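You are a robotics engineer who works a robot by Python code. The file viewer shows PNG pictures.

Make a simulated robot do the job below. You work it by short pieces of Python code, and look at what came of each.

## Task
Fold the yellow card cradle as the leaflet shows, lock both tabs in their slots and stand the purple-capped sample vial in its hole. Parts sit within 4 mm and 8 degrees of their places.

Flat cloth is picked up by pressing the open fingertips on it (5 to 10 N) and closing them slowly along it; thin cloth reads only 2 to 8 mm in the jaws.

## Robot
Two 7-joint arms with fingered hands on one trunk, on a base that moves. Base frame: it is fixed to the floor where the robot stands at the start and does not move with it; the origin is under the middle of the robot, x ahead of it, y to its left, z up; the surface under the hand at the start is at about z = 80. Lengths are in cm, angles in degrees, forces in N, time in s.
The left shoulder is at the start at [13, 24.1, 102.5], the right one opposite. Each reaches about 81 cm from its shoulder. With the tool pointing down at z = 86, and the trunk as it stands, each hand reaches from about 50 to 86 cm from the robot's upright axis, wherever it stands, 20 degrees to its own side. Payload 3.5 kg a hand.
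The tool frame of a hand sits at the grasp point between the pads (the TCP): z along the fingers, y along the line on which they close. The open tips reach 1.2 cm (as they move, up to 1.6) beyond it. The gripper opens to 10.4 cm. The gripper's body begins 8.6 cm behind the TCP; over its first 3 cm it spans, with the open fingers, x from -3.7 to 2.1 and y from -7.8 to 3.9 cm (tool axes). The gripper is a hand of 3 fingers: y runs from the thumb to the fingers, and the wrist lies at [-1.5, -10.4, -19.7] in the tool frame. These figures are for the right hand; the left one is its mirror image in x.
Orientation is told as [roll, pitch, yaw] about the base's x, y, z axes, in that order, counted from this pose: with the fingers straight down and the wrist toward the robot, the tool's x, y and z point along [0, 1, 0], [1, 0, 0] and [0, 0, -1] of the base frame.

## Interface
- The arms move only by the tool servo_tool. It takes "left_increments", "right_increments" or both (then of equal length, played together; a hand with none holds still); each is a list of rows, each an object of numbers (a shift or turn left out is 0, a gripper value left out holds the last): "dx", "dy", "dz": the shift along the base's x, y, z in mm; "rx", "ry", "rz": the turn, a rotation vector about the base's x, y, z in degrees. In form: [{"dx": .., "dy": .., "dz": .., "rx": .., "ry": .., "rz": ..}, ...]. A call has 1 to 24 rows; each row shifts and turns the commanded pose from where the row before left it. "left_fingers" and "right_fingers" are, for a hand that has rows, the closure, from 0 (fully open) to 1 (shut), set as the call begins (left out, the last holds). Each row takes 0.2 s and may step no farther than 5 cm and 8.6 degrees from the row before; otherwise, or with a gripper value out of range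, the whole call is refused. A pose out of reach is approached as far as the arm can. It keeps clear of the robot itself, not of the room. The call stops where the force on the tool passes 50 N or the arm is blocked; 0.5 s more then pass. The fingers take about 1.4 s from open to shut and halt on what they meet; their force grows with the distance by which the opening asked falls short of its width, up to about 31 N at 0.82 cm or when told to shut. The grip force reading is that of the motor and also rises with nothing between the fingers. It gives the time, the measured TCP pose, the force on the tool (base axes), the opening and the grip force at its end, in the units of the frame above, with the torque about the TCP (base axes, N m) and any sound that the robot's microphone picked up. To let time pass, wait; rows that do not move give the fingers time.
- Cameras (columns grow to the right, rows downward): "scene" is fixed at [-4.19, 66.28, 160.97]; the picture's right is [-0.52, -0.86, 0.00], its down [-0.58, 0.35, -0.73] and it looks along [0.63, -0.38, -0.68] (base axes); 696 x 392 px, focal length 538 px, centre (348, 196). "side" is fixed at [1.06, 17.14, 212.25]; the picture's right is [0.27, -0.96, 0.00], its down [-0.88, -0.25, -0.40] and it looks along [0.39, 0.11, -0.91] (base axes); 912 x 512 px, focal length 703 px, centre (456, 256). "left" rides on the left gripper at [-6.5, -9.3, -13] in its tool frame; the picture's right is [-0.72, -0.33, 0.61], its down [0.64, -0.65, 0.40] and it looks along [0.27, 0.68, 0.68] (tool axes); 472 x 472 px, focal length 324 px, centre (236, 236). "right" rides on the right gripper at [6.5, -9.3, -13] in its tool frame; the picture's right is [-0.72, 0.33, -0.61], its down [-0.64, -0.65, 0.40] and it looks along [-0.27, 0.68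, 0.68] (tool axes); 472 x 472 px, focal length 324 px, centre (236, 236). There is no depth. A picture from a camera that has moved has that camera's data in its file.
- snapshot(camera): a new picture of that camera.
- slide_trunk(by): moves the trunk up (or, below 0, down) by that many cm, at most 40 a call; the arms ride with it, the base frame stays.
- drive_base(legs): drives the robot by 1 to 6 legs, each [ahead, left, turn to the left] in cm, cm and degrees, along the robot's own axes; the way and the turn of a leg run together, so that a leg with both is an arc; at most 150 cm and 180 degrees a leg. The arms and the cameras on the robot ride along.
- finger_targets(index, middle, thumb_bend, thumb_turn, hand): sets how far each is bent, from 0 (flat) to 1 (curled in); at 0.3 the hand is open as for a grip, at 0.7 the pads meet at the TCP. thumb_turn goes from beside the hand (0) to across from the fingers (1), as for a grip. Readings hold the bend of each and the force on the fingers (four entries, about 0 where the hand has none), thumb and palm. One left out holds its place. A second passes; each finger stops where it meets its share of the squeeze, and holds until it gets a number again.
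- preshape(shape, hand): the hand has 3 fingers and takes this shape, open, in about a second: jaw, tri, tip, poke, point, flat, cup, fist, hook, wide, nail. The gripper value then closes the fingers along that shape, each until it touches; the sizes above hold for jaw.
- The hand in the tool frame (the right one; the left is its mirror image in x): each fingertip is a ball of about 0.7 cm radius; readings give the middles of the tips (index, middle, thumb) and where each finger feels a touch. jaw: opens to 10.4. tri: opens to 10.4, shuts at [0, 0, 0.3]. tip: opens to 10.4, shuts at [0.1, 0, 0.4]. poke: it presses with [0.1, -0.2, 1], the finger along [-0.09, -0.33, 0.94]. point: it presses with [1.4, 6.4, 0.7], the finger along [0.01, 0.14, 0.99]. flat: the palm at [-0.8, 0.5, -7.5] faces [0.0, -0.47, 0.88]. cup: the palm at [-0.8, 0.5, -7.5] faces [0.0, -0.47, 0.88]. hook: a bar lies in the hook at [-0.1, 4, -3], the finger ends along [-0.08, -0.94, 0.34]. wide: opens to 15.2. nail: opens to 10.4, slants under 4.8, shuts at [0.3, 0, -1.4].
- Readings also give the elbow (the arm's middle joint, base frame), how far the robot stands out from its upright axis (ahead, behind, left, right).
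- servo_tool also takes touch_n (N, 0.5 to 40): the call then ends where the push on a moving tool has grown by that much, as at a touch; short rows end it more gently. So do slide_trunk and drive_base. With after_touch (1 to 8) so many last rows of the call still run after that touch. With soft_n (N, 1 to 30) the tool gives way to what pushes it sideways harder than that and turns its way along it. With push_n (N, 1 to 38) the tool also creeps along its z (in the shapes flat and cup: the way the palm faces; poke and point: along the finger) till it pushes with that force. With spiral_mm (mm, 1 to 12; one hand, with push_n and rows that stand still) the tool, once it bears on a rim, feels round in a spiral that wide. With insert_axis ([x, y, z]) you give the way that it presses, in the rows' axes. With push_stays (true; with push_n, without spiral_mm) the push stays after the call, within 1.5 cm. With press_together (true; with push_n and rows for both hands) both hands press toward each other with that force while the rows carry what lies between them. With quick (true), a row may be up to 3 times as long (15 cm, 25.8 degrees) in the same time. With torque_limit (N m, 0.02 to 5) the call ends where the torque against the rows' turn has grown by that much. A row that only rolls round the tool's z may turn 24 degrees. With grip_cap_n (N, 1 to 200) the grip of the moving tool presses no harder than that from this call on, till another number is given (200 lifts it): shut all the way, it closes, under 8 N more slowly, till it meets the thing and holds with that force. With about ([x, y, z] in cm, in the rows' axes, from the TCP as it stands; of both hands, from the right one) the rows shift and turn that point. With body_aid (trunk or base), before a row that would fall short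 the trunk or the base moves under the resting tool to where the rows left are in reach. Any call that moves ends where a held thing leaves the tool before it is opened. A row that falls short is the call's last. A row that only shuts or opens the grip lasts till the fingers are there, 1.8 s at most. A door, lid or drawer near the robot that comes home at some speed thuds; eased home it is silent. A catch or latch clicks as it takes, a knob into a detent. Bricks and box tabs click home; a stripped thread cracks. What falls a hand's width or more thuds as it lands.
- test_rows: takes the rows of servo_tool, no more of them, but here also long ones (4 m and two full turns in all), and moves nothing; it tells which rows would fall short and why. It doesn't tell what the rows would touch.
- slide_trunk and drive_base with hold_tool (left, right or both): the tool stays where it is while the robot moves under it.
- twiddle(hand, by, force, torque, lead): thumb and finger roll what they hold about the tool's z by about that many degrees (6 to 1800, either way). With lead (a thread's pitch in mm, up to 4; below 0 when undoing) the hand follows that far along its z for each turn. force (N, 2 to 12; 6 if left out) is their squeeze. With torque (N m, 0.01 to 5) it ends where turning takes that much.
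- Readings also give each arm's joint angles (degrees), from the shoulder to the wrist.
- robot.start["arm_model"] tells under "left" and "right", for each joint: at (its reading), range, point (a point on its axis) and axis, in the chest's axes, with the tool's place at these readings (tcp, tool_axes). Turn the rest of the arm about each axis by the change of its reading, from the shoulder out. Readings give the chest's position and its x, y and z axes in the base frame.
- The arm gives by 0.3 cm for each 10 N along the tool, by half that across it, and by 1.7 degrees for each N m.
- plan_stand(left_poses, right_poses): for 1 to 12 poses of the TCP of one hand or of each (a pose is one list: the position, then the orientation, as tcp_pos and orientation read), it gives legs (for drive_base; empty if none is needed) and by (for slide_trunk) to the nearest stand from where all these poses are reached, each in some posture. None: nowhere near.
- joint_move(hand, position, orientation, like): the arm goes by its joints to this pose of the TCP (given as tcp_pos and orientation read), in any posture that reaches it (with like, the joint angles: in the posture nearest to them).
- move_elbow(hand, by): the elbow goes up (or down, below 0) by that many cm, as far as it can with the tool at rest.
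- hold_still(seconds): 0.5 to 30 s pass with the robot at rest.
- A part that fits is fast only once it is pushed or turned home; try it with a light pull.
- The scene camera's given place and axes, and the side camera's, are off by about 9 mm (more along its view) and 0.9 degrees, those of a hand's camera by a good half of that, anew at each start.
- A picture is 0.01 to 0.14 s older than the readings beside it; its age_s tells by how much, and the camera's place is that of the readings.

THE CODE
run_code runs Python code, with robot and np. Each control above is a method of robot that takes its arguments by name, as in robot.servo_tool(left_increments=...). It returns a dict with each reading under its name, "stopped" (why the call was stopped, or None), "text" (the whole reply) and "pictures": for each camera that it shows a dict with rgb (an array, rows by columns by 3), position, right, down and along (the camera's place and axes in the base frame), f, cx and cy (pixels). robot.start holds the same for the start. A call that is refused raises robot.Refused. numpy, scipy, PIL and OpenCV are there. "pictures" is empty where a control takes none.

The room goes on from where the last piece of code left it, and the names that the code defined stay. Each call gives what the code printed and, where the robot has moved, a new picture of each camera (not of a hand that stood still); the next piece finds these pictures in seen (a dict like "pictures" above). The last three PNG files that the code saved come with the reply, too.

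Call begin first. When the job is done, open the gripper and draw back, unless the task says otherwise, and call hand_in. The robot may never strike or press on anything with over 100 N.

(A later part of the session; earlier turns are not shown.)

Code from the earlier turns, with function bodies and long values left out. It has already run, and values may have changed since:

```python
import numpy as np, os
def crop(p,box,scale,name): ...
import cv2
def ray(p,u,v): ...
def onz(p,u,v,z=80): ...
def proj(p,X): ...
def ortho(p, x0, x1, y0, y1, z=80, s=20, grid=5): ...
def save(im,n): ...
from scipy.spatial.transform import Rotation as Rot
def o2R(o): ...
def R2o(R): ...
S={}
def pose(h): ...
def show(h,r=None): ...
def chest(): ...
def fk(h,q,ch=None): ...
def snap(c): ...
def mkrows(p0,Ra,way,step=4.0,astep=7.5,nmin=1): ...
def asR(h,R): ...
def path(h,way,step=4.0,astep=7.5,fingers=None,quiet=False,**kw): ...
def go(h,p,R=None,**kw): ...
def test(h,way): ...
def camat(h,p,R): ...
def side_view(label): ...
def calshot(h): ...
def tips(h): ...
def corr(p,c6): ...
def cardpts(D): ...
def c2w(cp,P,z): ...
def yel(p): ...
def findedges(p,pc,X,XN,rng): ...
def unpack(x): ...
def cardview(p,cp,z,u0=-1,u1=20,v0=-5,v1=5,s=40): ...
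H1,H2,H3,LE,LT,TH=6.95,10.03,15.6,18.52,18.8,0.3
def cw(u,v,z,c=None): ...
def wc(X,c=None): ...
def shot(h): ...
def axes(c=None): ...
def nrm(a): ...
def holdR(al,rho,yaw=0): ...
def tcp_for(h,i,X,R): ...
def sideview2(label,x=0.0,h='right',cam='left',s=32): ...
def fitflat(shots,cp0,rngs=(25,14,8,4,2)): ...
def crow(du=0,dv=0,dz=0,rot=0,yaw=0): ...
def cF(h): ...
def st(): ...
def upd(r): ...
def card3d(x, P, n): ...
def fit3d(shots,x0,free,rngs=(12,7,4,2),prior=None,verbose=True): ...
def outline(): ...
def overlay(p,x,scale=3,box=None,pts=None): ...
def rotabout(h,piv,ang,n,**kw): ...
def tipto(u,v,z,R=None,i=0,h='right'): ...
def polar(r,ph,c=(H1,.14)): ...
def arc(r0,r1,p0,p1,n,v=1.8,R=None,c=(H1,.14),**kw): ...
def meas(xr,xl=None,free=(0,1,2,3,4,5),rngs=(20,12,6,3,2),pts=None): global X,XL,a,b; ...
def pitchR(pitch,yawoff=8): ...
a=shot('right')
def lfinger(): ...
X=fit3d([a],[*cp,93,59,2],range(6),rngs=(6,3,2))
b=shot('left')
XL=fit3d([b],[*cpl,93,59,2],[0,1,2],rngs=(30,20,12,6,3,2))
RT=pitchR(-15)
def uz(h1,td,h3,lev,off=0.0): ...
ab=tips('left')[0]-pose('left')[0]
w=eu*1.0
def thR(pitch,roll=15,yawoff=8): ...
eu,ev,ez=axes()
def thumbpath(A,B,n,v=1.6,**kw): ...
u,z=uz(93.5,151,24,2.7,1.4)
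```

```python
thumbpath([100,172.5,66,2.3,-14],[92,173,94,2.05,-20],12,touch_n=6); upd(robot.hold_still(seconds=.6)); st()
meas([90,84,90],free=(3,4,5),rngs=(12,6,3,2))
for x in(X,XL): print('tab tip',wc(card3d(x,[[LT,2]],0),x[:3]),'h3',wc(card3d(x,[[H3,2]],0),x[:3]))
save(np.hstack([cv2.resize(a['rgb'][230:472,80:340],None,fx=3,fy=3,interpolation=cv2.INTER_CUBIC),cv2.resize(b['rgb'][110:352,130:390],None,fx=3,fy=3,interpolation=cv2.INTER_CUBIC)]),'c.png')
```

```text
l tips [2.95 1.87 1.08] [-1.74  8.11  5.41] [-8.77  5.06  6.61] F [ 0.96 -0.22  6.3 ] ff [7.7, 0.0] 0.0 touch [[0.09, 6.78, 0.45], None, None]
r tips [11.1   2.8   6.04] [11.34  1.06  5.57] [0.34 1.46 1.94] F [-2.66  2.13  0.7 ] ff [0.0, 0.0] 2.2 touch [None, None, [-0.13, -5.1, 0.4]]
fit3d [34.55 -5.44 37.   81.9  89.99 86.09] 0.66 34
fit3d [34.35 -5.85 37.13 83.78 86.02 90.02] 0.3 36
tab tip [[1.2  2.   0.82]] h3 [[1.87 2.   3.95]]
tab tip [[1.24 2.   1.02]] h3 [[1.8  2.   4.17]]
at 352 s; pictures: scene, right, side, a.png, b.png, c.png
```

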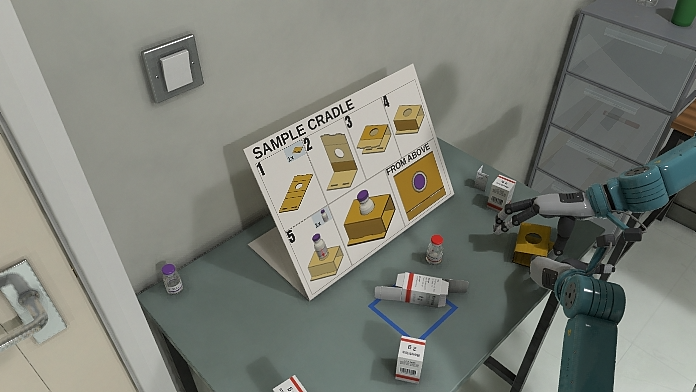

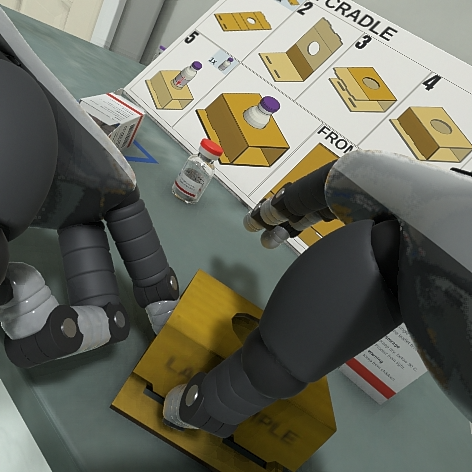

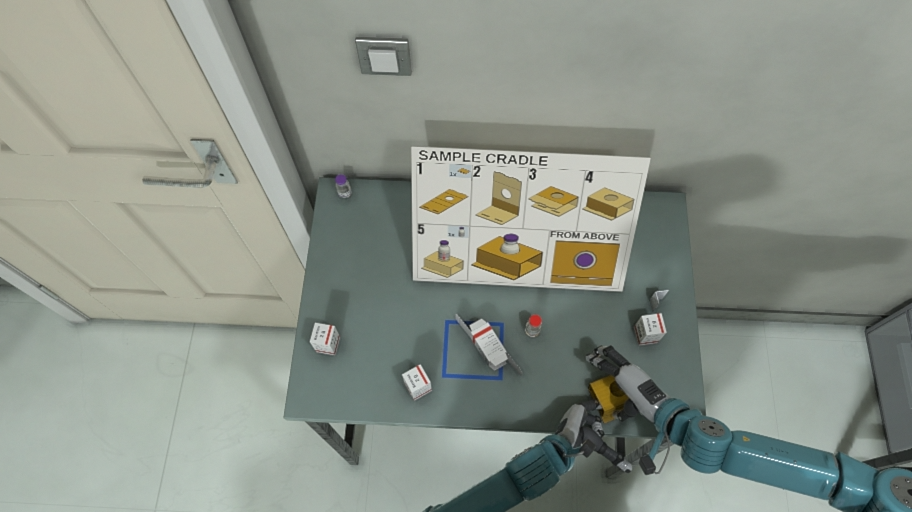

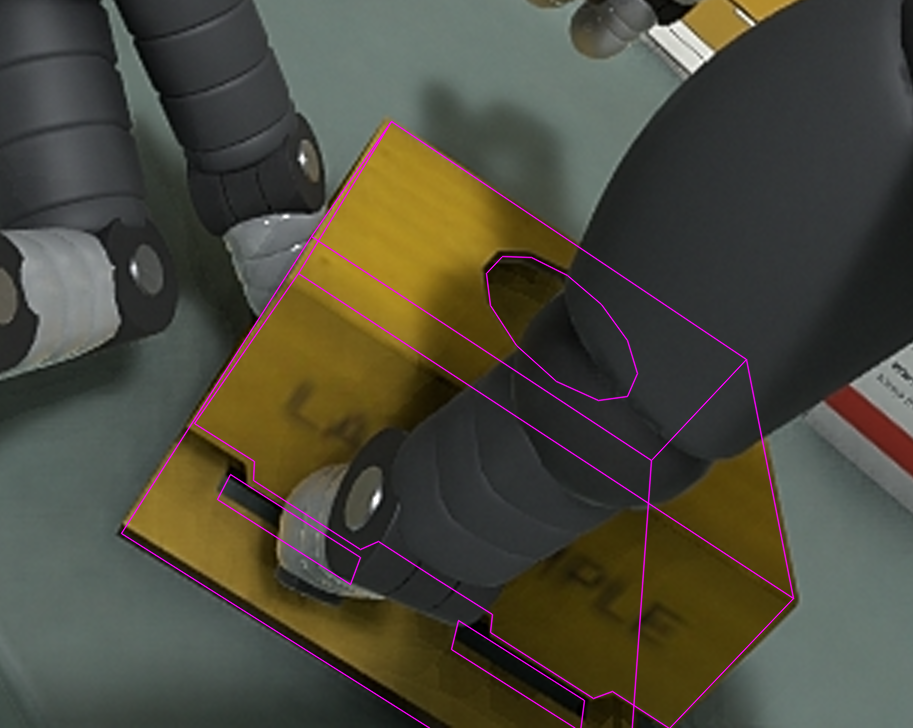

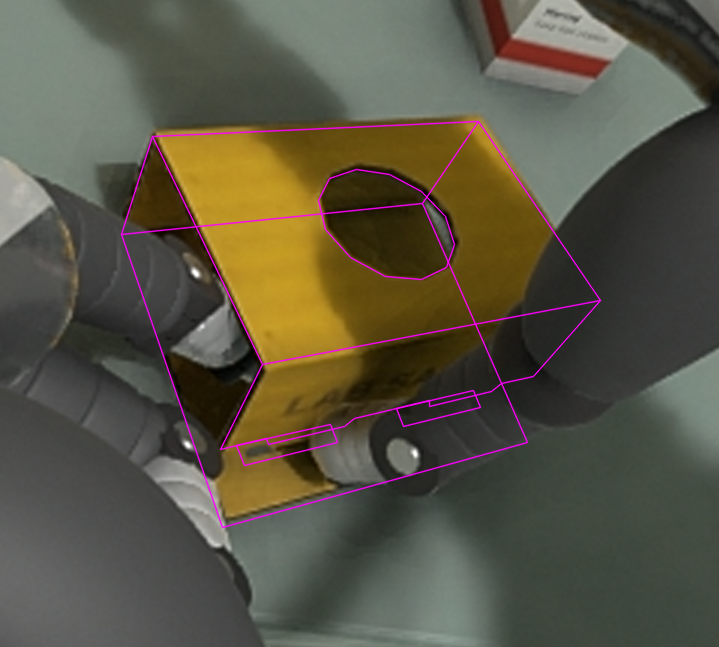

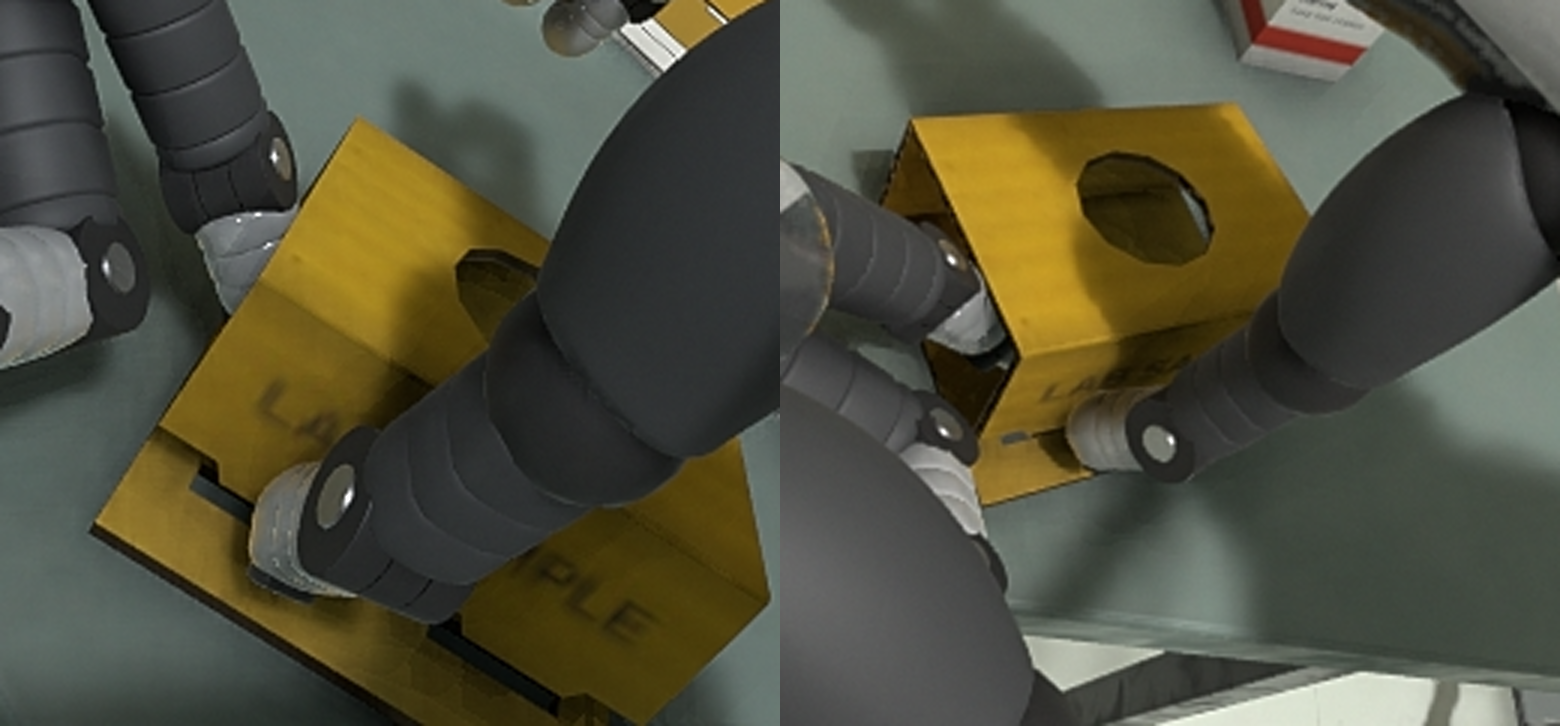

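```python
ab=tips('left')[0]-pose('left')[0]
w=-eu*1.25
rows=[dict(rx=float(w[0]),ry=float(w[1]))]*12
print(robot.test_rows(left_increments=rows,about=[float(x) for x in ab])['text'])
upd(robot.servo_tool(left_increments=rows+[{}]*3,about=[float(x) for x in ab],push_n=6,push_stays=True,insert_axis=[0,0,-1])); st(); print(wc(lfinger()))
def rep():
    for x in(X,XL): print('tab tip',wc(card3d(x,[[LT,2]],0),x[:3]),'h3',wc(card3d(x,[[H3,2]],0),x[:3]))
def closeup(ba=(80,230),bb=(130,110)):
    save(np.hstack([cv2.resize(a['rgb'][ba[1]:ba[1]+242,ba[0]:ba[0]+260],None,fx=3,fy=3,interpolation=cv2.INTER_CUBIC),cv2.resize(b['rgb'][bb[1]:bb[1]+242,bb[0]:bb[0]+260],None,fx=3,fy=3,interpolation=cv2.INTER_CUBIC)]),'c.png')
meas([83,88,88],rngs=(8,4,2)); rep(); closeup()
```

```text
every row is in reach
left fingertips at the last pose, as now bent (base frame): [[35.5, -2.1, 80.7], [27.6, 0.7, 83.4], [23.6, -5.5, 85.5]]
l tips [3.05 1.95 1.01] [-1.72  9.11  3.76] [-8.76  6.48  5.67] F [0.64 1.02 4.3 ] ff [5.2, 0.0] 0.0 touch [[0.21, 6.81, 0.52], None, None]
r tips [11.29  2.67  5.96] [11.53  0.94  5.49] [0.63 1.41 1.68] F [-1.02 -0.36 -0.2 ] ff [0.0, 0.1] 1.2 touch [None, None, [-0.11, -5.06, 0.55]]
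[[3.05 1.95 1.01]
 [3.16 3.35 1.64]
 [3.34 5.64 2.68]
 [3.63 9.34 4.35]]
fit3d [34.71 -5.37 37.9  84.93 87.4  86.94] 0.26 39
fit3d [34.71 -5.97 37.74 83.48 88.53 86.28] 0.51 45
tab tip [[1.11 2.   0.79]] h3 [[1.7  2.   3.93]]
tab tip [[1.13 2.   0.82]] h3 [[1.78 2.   3.95]]
at 358 s; pictures: scene, left, side, a.png, b.png, c.png
```

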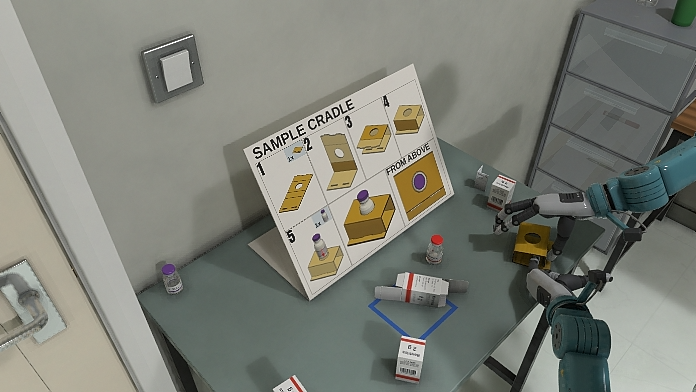

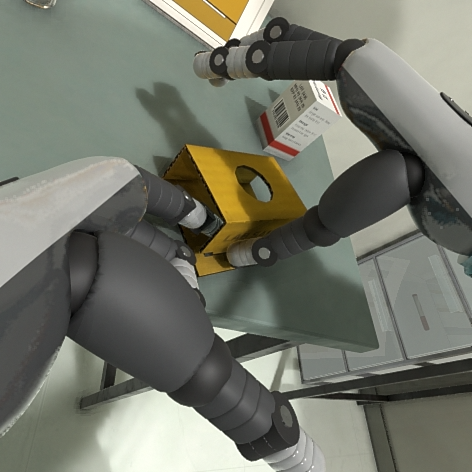

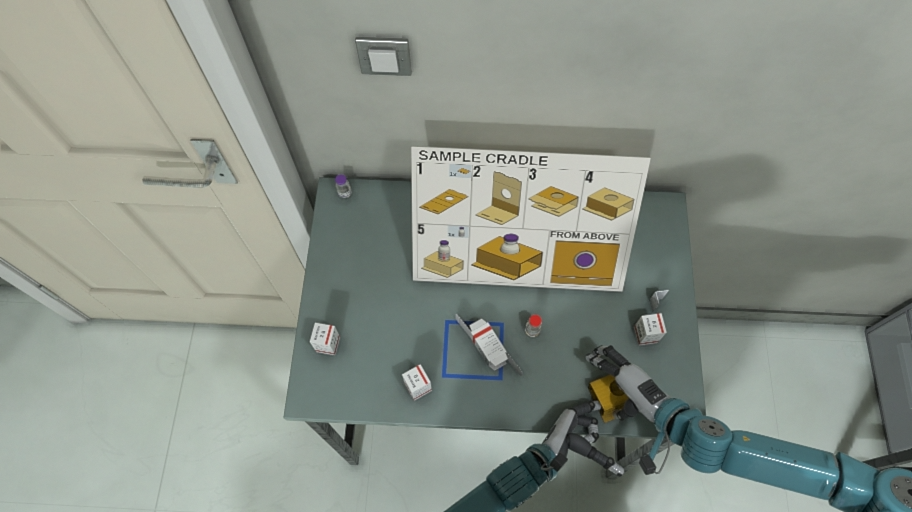

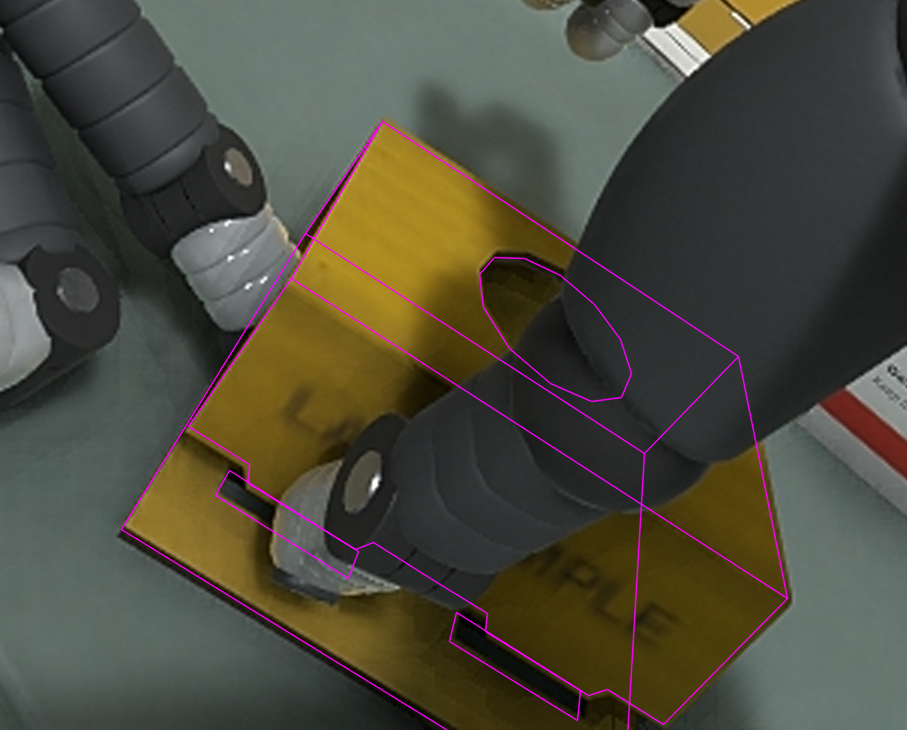

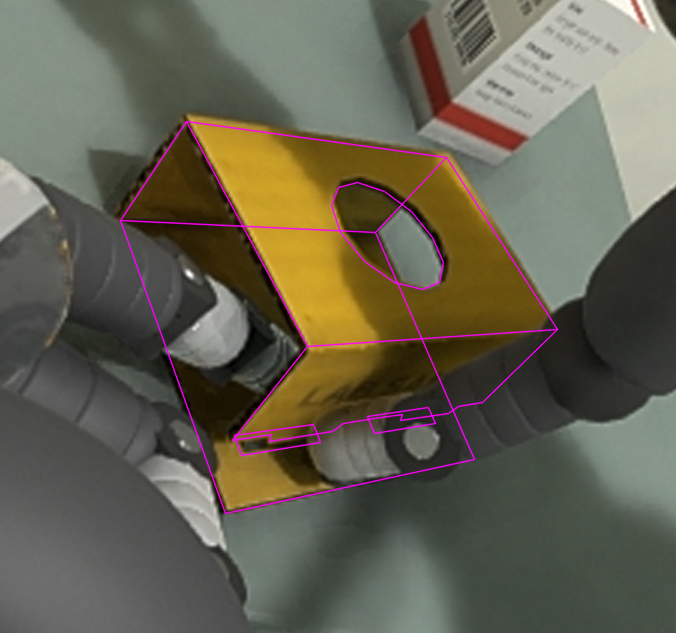

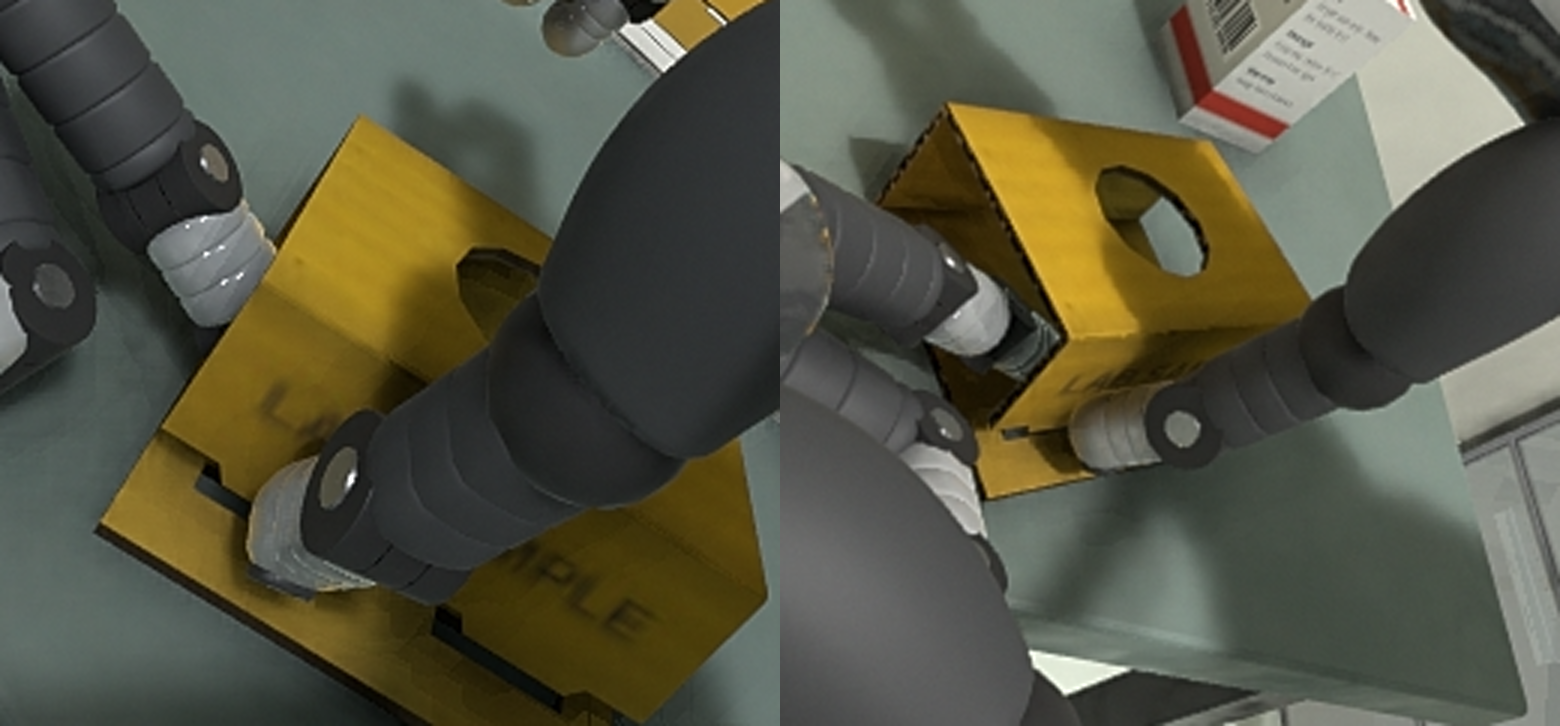

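```python
cp=X[:3].copy(); cpl=XL[:3].copy(); eu,ev,ez=axes()
upd(robot.servo_tool(right_increments=[crow(du=.06,dz=-.05)]*4+[crow(dz=-.08)]*5+[{}]*2,touch_n=6)); st()
meas([82,95,86],rngs=(8,4,2)); rep(); closeup()
```

```text
l tips [2.9  1.96 1.  ] [-1.76  9.2   3.75] [-8.84  6.68  5.66] F [0.32 0.89 5.2 ] ff [5.1, 0.1] 0.1 touch [[0.22, 6.71, 0.51], None, None]
r tips [11.29  2.69  5.5 ] [11.51  0.96  5.03] [0.51 1.51 1.26] F [-1.71 -0.57  2.7 ] ff [0.0, 0.0] 4.0 touch [None, None, [-0.41, -5.79, 0.7]]
fit3d [34.68 -5.53 38.09 84.58 94.84 86.69] 0.22 34
fit3d [34.68 -5.95 37.52 83.15 93.52 86.23] 0.4 41
tab tip [[1.45 2.   0.05]] h3 [[1.67 2.   3.24]]
tab tip [[1.36 2.   0.33]] h3 [[1.76 2.   3.5 ]]
at 362 s; pictures: scene, right, side, a.png, b.png, c.png
```

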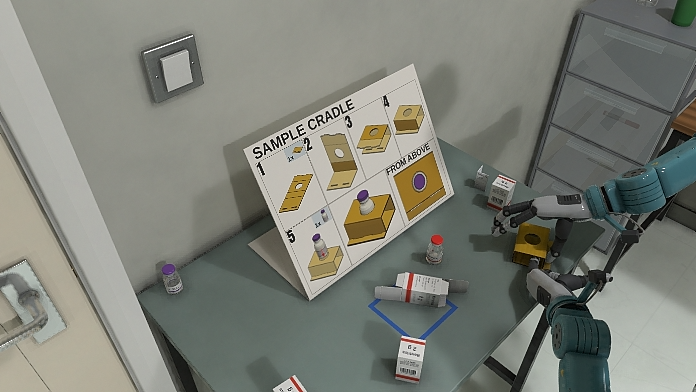

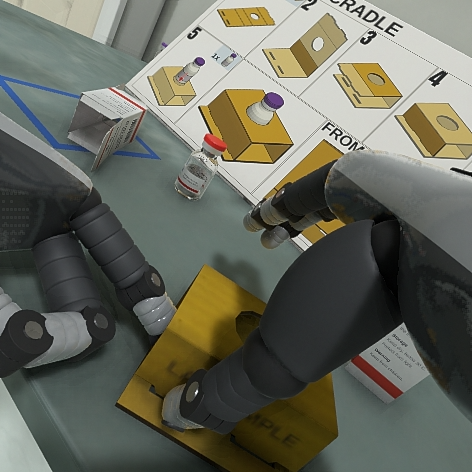

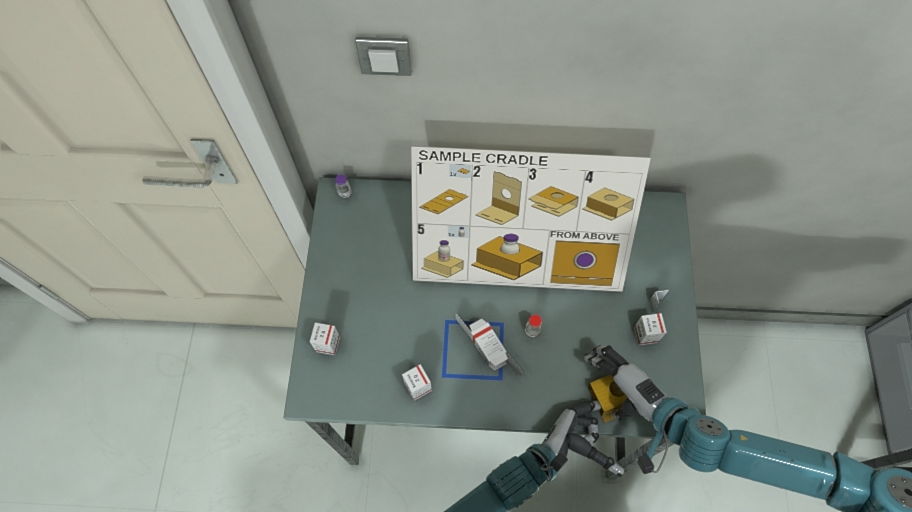

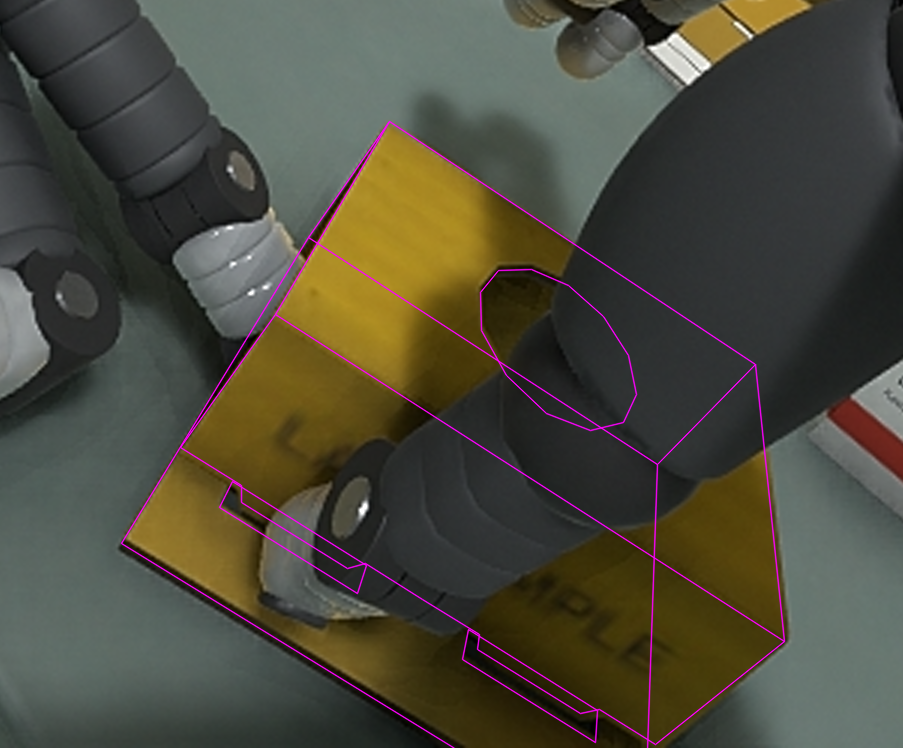

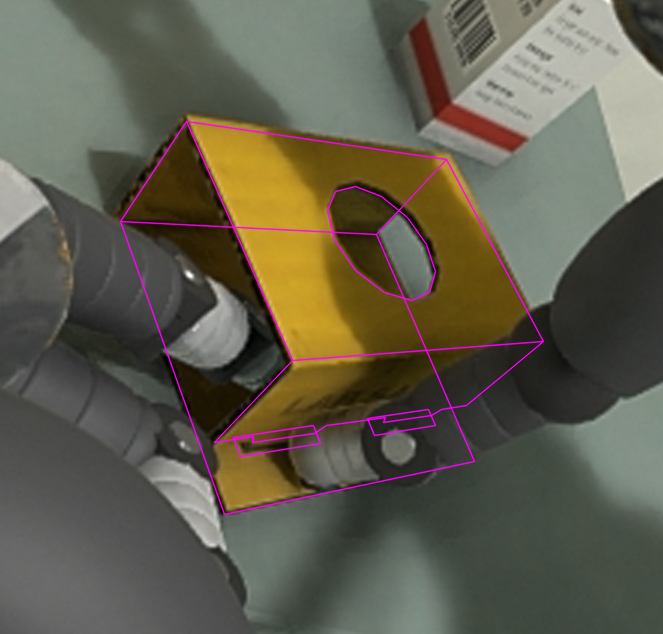

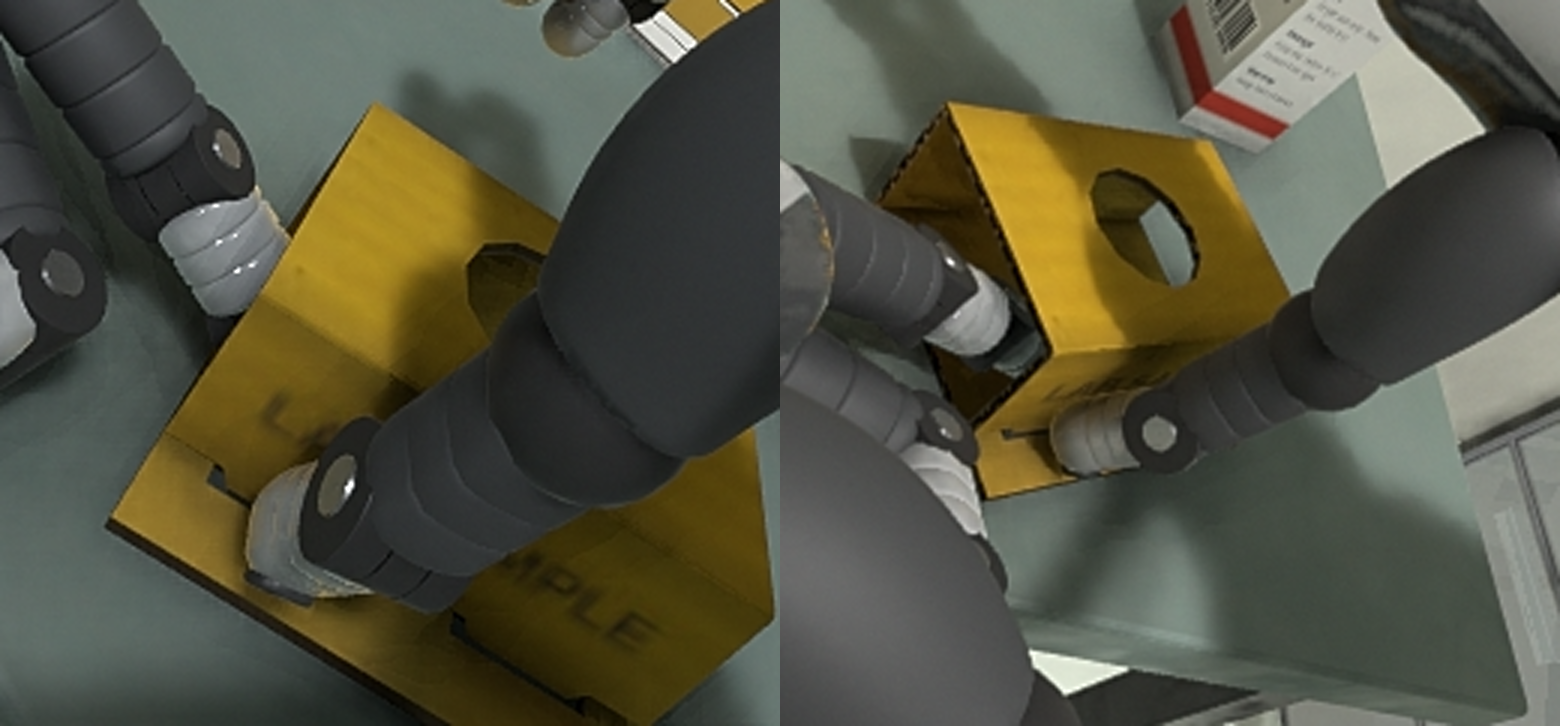

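```python
print([k for k in S if not k.startswith(('left','right'))]); print(S['text'][-900:])
crop(a,(110,340,330,472),7,'a.png'); crop(b,(170,200,300,290),10,'b.png')
```

```text
['stopped', 'text', 'clock', 'trunk travel left (down, up)', 'robot x, y, heading', 'stands out', 'chest position', 'chest axes', 'arm_model', 'stopped in row 10 (right hand)', 'stopped in row 15 (right hand)', 'stopped in row 2 (right hand)', 'stopped in row 14 (left hand)', 'stopped in row 11 (right hand)', 'stopped in row 19 (right hand)', 'stopped in row 17 (right hand)', 'stopped in row 13 (right hand)', 'stopped in row 5 (right hand)', 'stopped in row 7 (right hand)', 'stopped in row 7 (left hand)', 'stopped in row 6 (left hand)', 'stopped in row 12 (left hand)']
9.2]
left_elbow: [-5.63, 28.7, 84.66]
right_tcp_pos: [38.19, -0.5, 83.48]
right_orientation: [12.9, -21.3, 40.4]
right_force: [-1.0, -1.5, 2.7]
right_mean force: [-0.5, -1.09, 2.75]
right_moment: [-0.16, 0.11, 0.08]
right_width: 9.22
right_grip_force: 0.0
right_shape: jaw
right_bend: [0.3, 0.3, 0.38, 0.97]
right_finger forces: [0.0, 0.0, 0.0, 0.0, 4.0, 0.0]
right_fingertips: [[0.69, 5.95, 0.31], [-1.12, 5.91, 0.4], [-0.01, -5.68, 0.17]]
right_touch: [-, -, [-0.41, -5.79, 0.7]]
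right_joint angles: [71.1, 43.9, -87.7, 119.4, 12.2, -42.8, 75.8]
right_elbow: [26.65, -43.0, 100.96]
right joints allow a turn about the tool's z of: [120.0, -320.0]
trunk travel left (down, up): [-22.7, 52.7]
robot x, y, heading: [-11.68, -7.41, 12.7]
stands out: [57.5, 24.0, 41.7, 49.1]
chest position: [-5.2, -6.36, 113.42]
chest axes: [[0.9568, 0.2178, -0.1924], [-0.2219, 0.9751, 0.0], [0.1876, 0.0427, 0.9813]]
at 362 s; pictures: a.png, b.png
```

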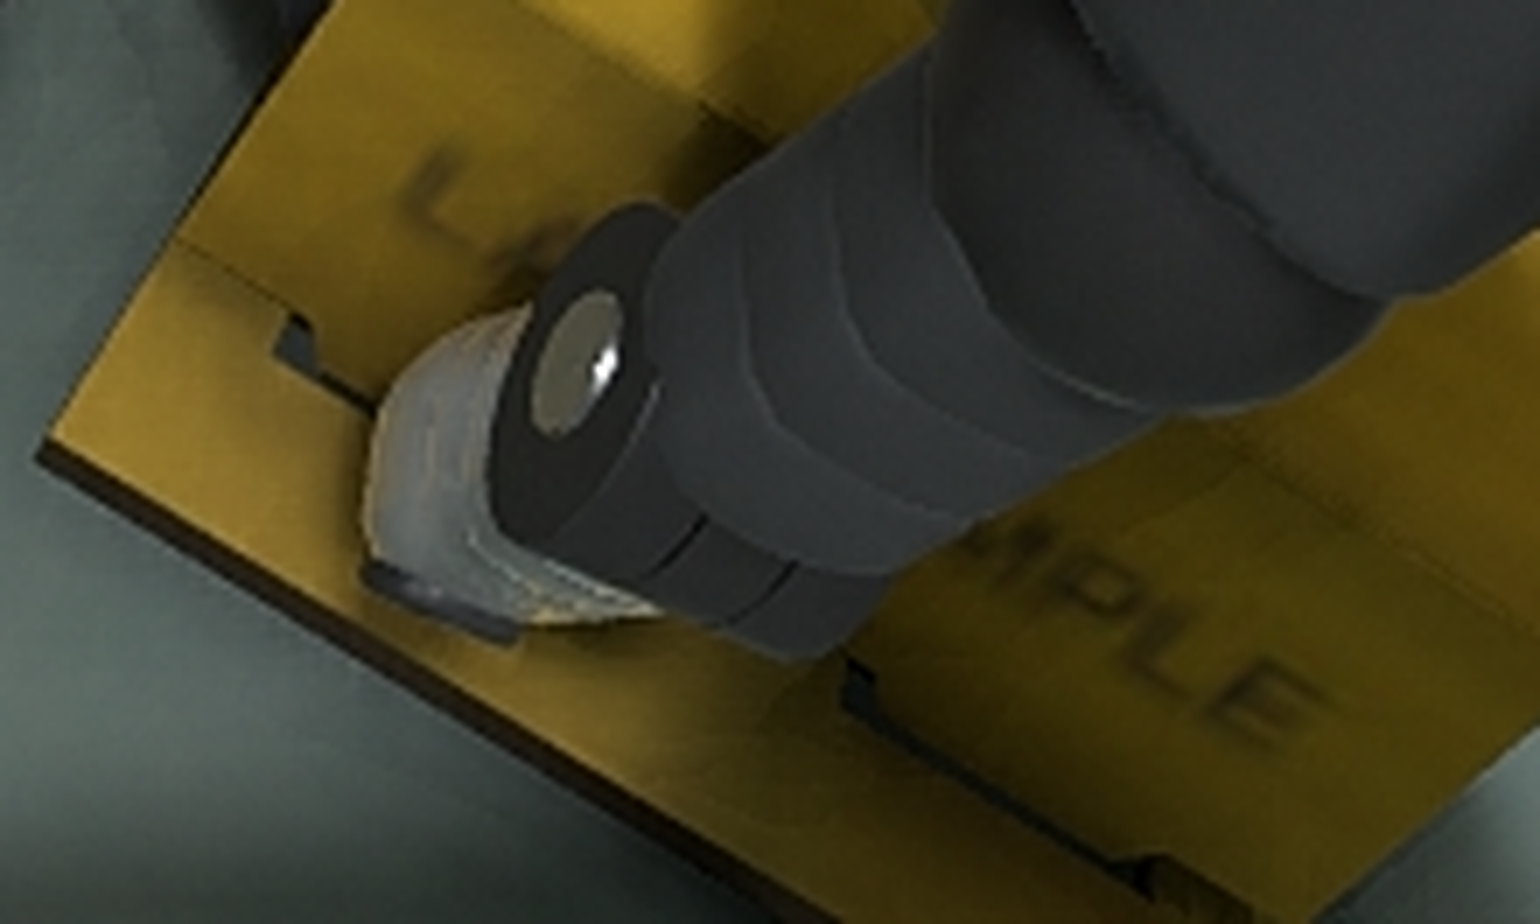

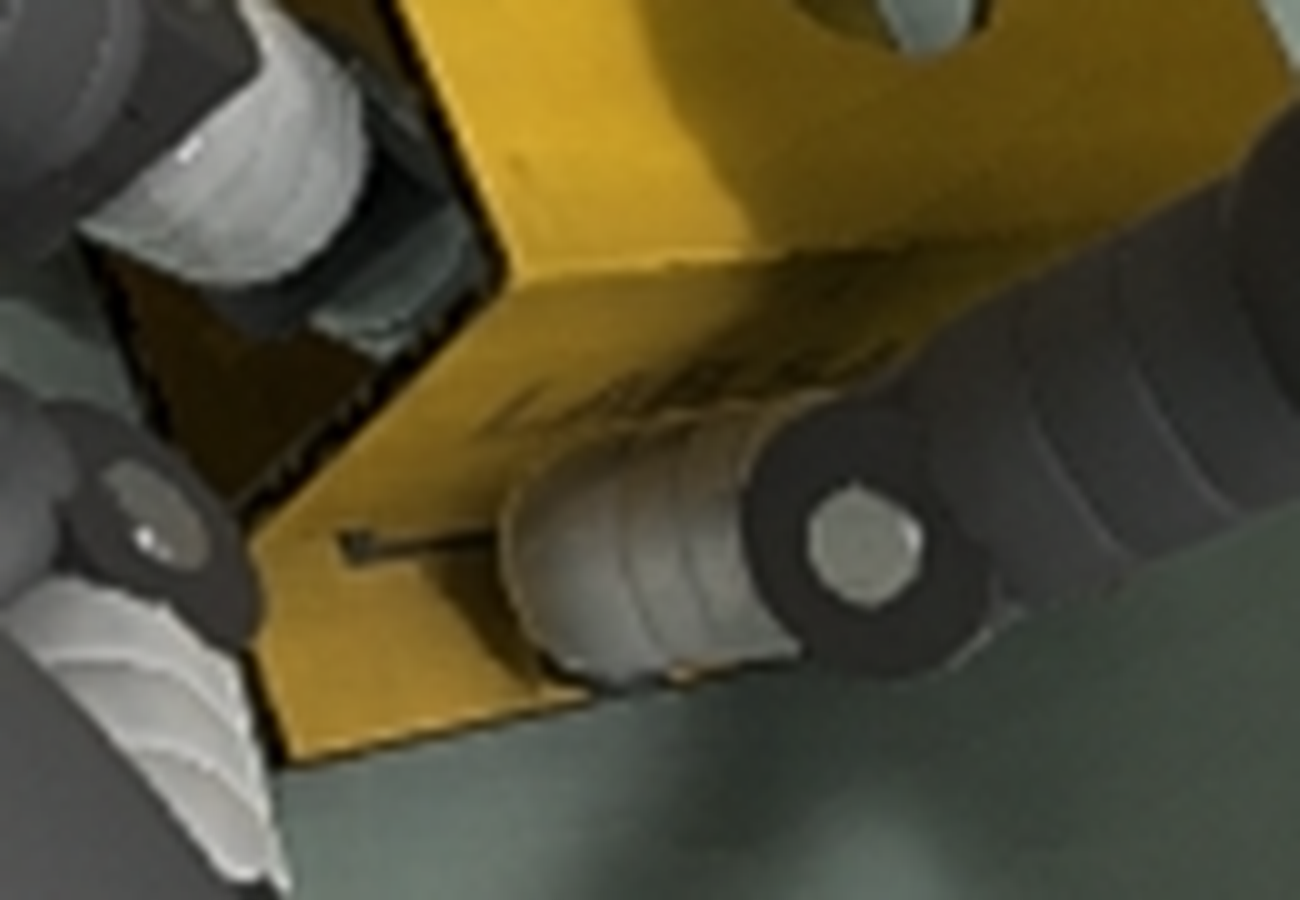

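```python
STD=('clock','left','right','trunk travel','robot x','stands out','chest')
def upd(r):
    for h in('left','right'): S.pop(h+'_touch',None)
    for k,v in r.items():
        if k!='pictures': S[k]=v
    for l in r['text'].split('\n'):
        if l.strip() and not l.startswith(STD): print('>>',l)
    return r
def st():
    for h in('left','right'):
        print(h[0],'tips',*wc(tips(h)),'F',cF(h),'ff',S[h+'_finger forces'][:2],S[h+'_finger forces'][4],'touch',S.get(h+'_touch'))
cp=X[:3].copy(); cpl=XL[:3].copy(); eu,ev,ez=axes()
upd(robot.servo_tool(right_increments=[crow(du=-.08)]*10+[crow(du=-.15,dz=.1)]*6+[{}]*3)); st()
meas([88,92,88],rngs=(8,4,2)); rep(); closeup()
```

```text
l tips [2.84 2.17 1.03] [-1.59  9.31  3.75] [-8.68  6.82  5.66] F [0.77 1.3  4.7 ] ff [5.1, 0.0] 0.1 touch [[0.23, 6.83, 0.53], None, None]
r tips [9.77 2.73 6.  ] [9.98 1.   5.53] [-1.29  1.58  1.59] F [-0.17  0.26  0.6 ] ff [0.1, 0.0] 0.1 touch None
fit3d [34.6  -5.55 38.1  84.7  94.57 84.48] 0.22 34
fit3d [34.67 -5.94 37.39 83.82 92.63 85.15] 0.44 40
tab tip [[1.32 2.   0.08]] h3 [[1.67 2.   3.26]]
tab tip [[1.25 2.   0.36]] h3 [[1.72 2.   3.53]]
at 368 s; pictures: scene, right, side, a.png, b.png, c.png
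```

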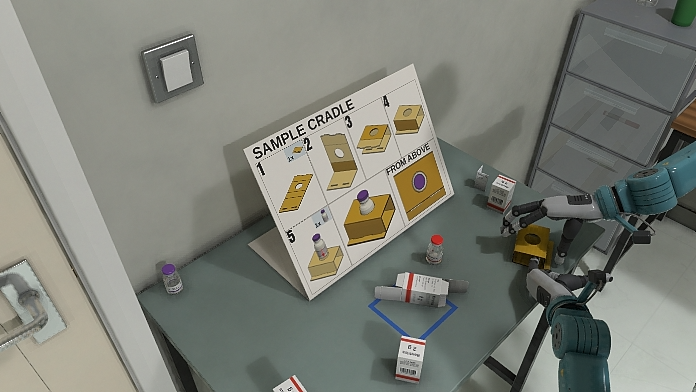

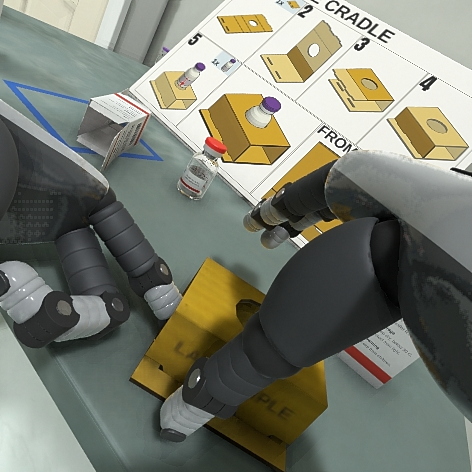

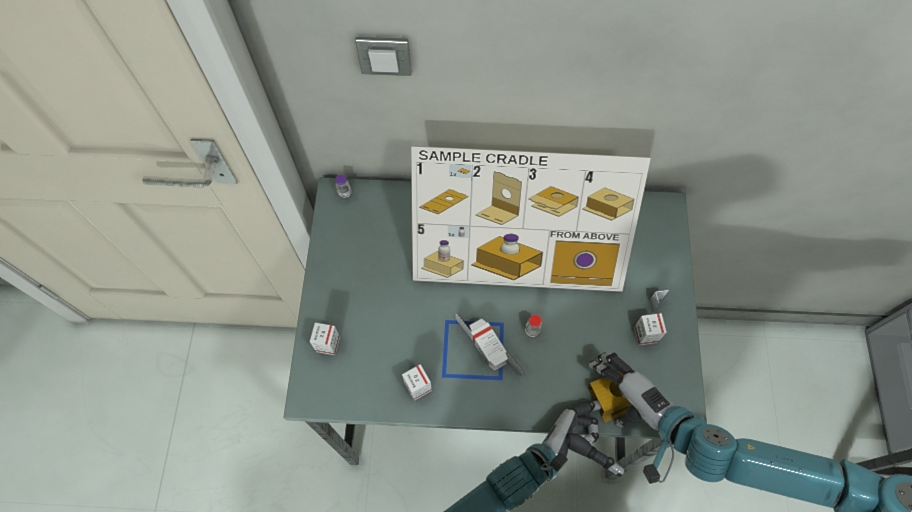

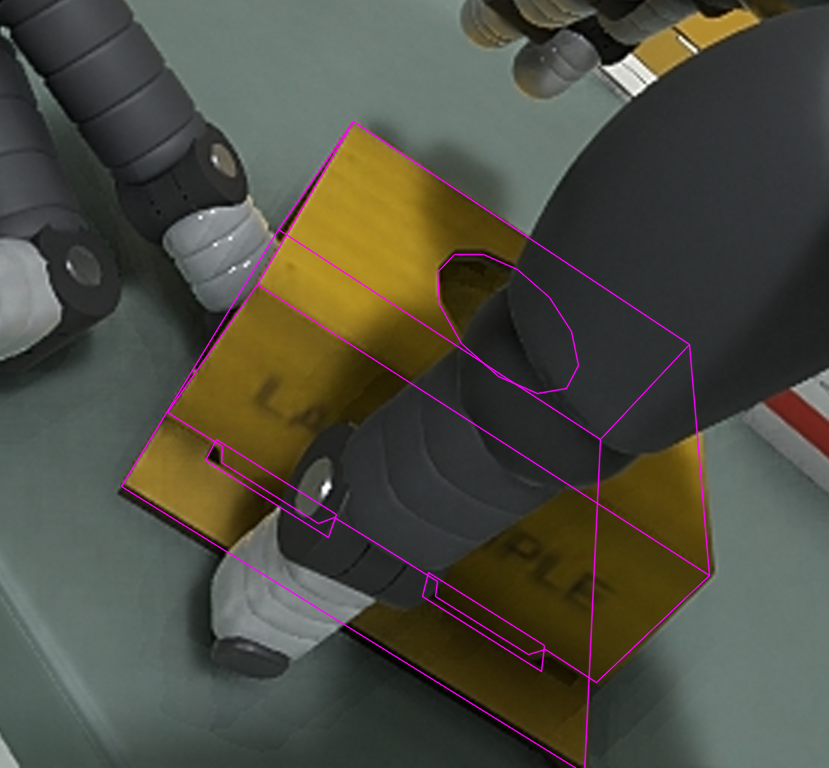

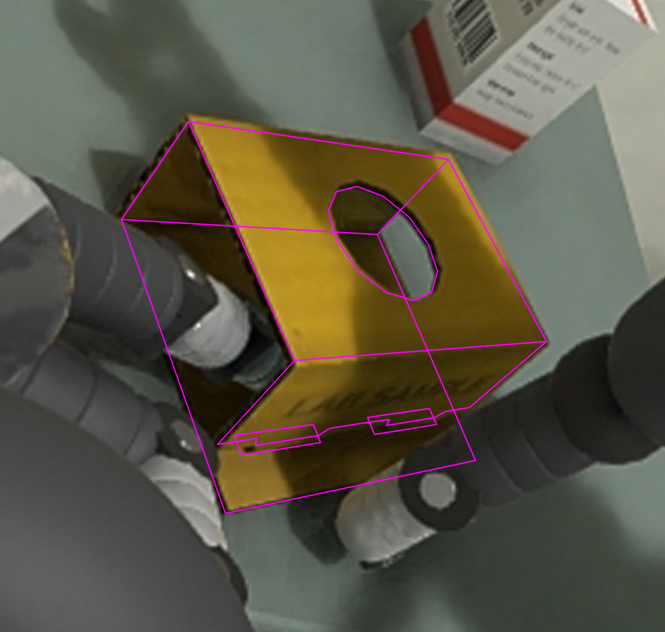

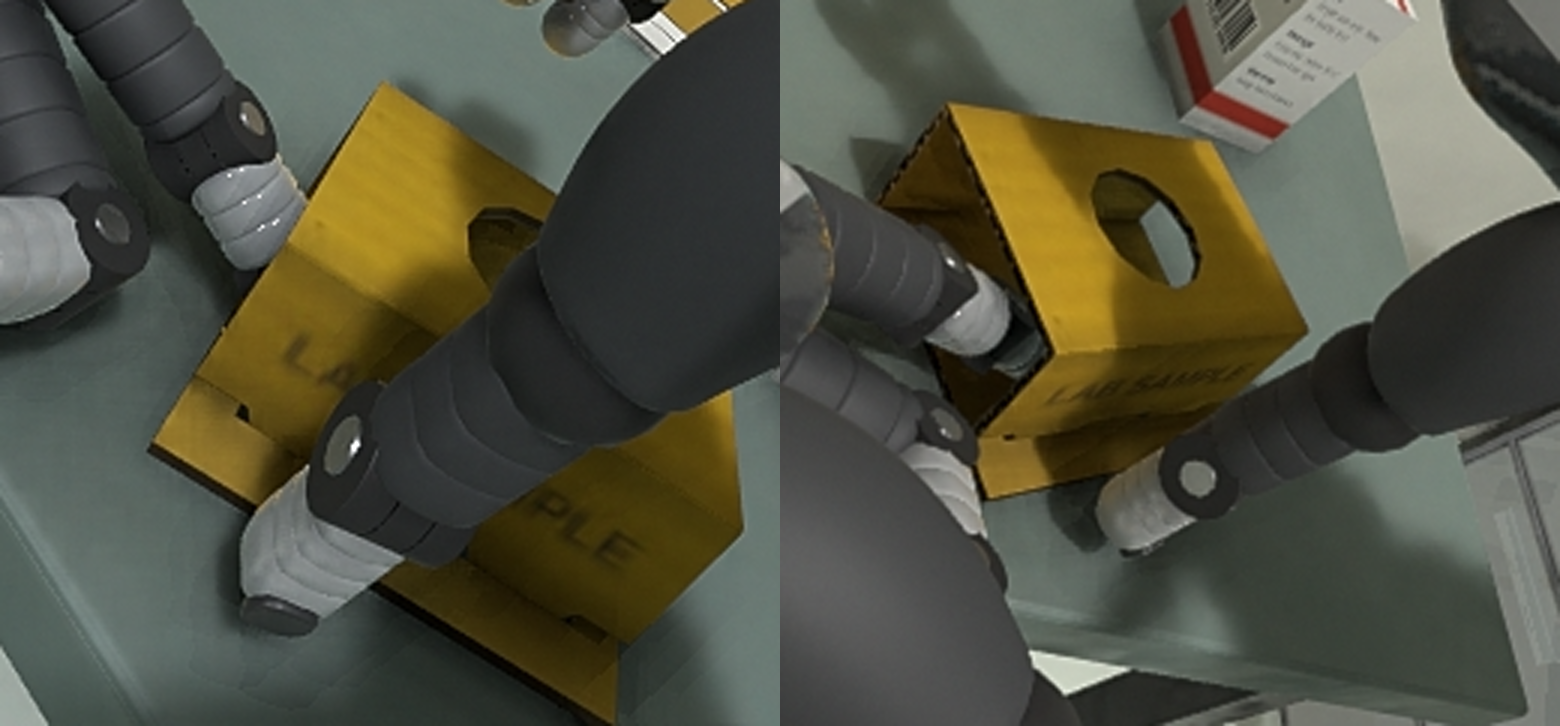

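```python
cp=X[:3].copy(); eu,ev,ez=axes(); RP=thR(-15,10)
path('right',[tipto(-1.3,1.0,5.3,RP,2),tipto(1.95,0.3,5.3,RP,2),tipto(1.95,0.3,4.7,RP,2)],step=1.2,quiet=True); st()
T=wc(tips('right'))[2]
upd(robot.servo_tool(right_increments=[crow(du=1.95-T[0])]+[crow(dz=-.06)]*16,touch_n=3)); st()
upd(robot.servo_tool(right_increments=[{}]*8,push_n=8,insert_axis=[0,0,-1])); st()
meas([86,93,86],rngs=(8,4,2)); rep(); closeup()
```

```text
l tips [2.93 2.13 1.  ] [-1.5   9.27  3.72] [-8.59  6.78  5.63] F [-0.14  1.76  6.3 ] ff [5.6, 0.0] 0.1 touch [[0.18, 6.7, 0.49], None, None]
r tips [13.25  2.02  8.03] [13.47  0.26  7.68] [1.87 0.24 4.8 ] F [-0.74  0.2  -0.2 ] ff [0.1, 0.1] 0.1 touch None
>> heard: click, click
l tips [2.93 2.13 0.99] [-1.5   9.27  3.72] [-8.58  6.78  5.64] F [-0.05  0.42  6.  ] ff [5.5, 0.0] 0.0 touch [[0.22, 6.76, 0.47], None, None]
r tips [13.46  2.12  7.  ] [13.67  0.35  6.65] [2.   0.32 4.04] F [1.65 0.48 1.9 ] ff [0.0, 0.1] 2.1 touch [None, None, [-0.16, -6.12, 0.6]]
l tips [2.91 2.14 0.99] [-1.51  9.28  3.72] [-8.6   6.79  5.64] F [-0.8   0.76  5.8 ] ff [5.1, 0.0] 0.0 touch [[0.14, 6.83, 0.52], None, None]
r tips [13.59  2.18  6.96] [13.8   0.41  6.61] [1.9  0.35 3.97] F [1.97 0.24 6.4 ] ff [0.0, 0.0] 6.9 touch [None, None, [-0.06, -6.41, 0.54]]
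fit3d [ 34.63  -5.59  38.    86.43  95.9  110.  ] 0.31 31
fit3d [34.7  -5.95 37.62 85.7  93.91 81.96] 0.41 41
tab tip [[2.79 2.   0.01]] h3 [[1.58 2.   2.97]]
tab tip [[1.14 2.   0.06]] h3 [[1.61 2.   3.23]]
at 376 s; pictures: scene, right, side, a.png, b.png, c.png
```

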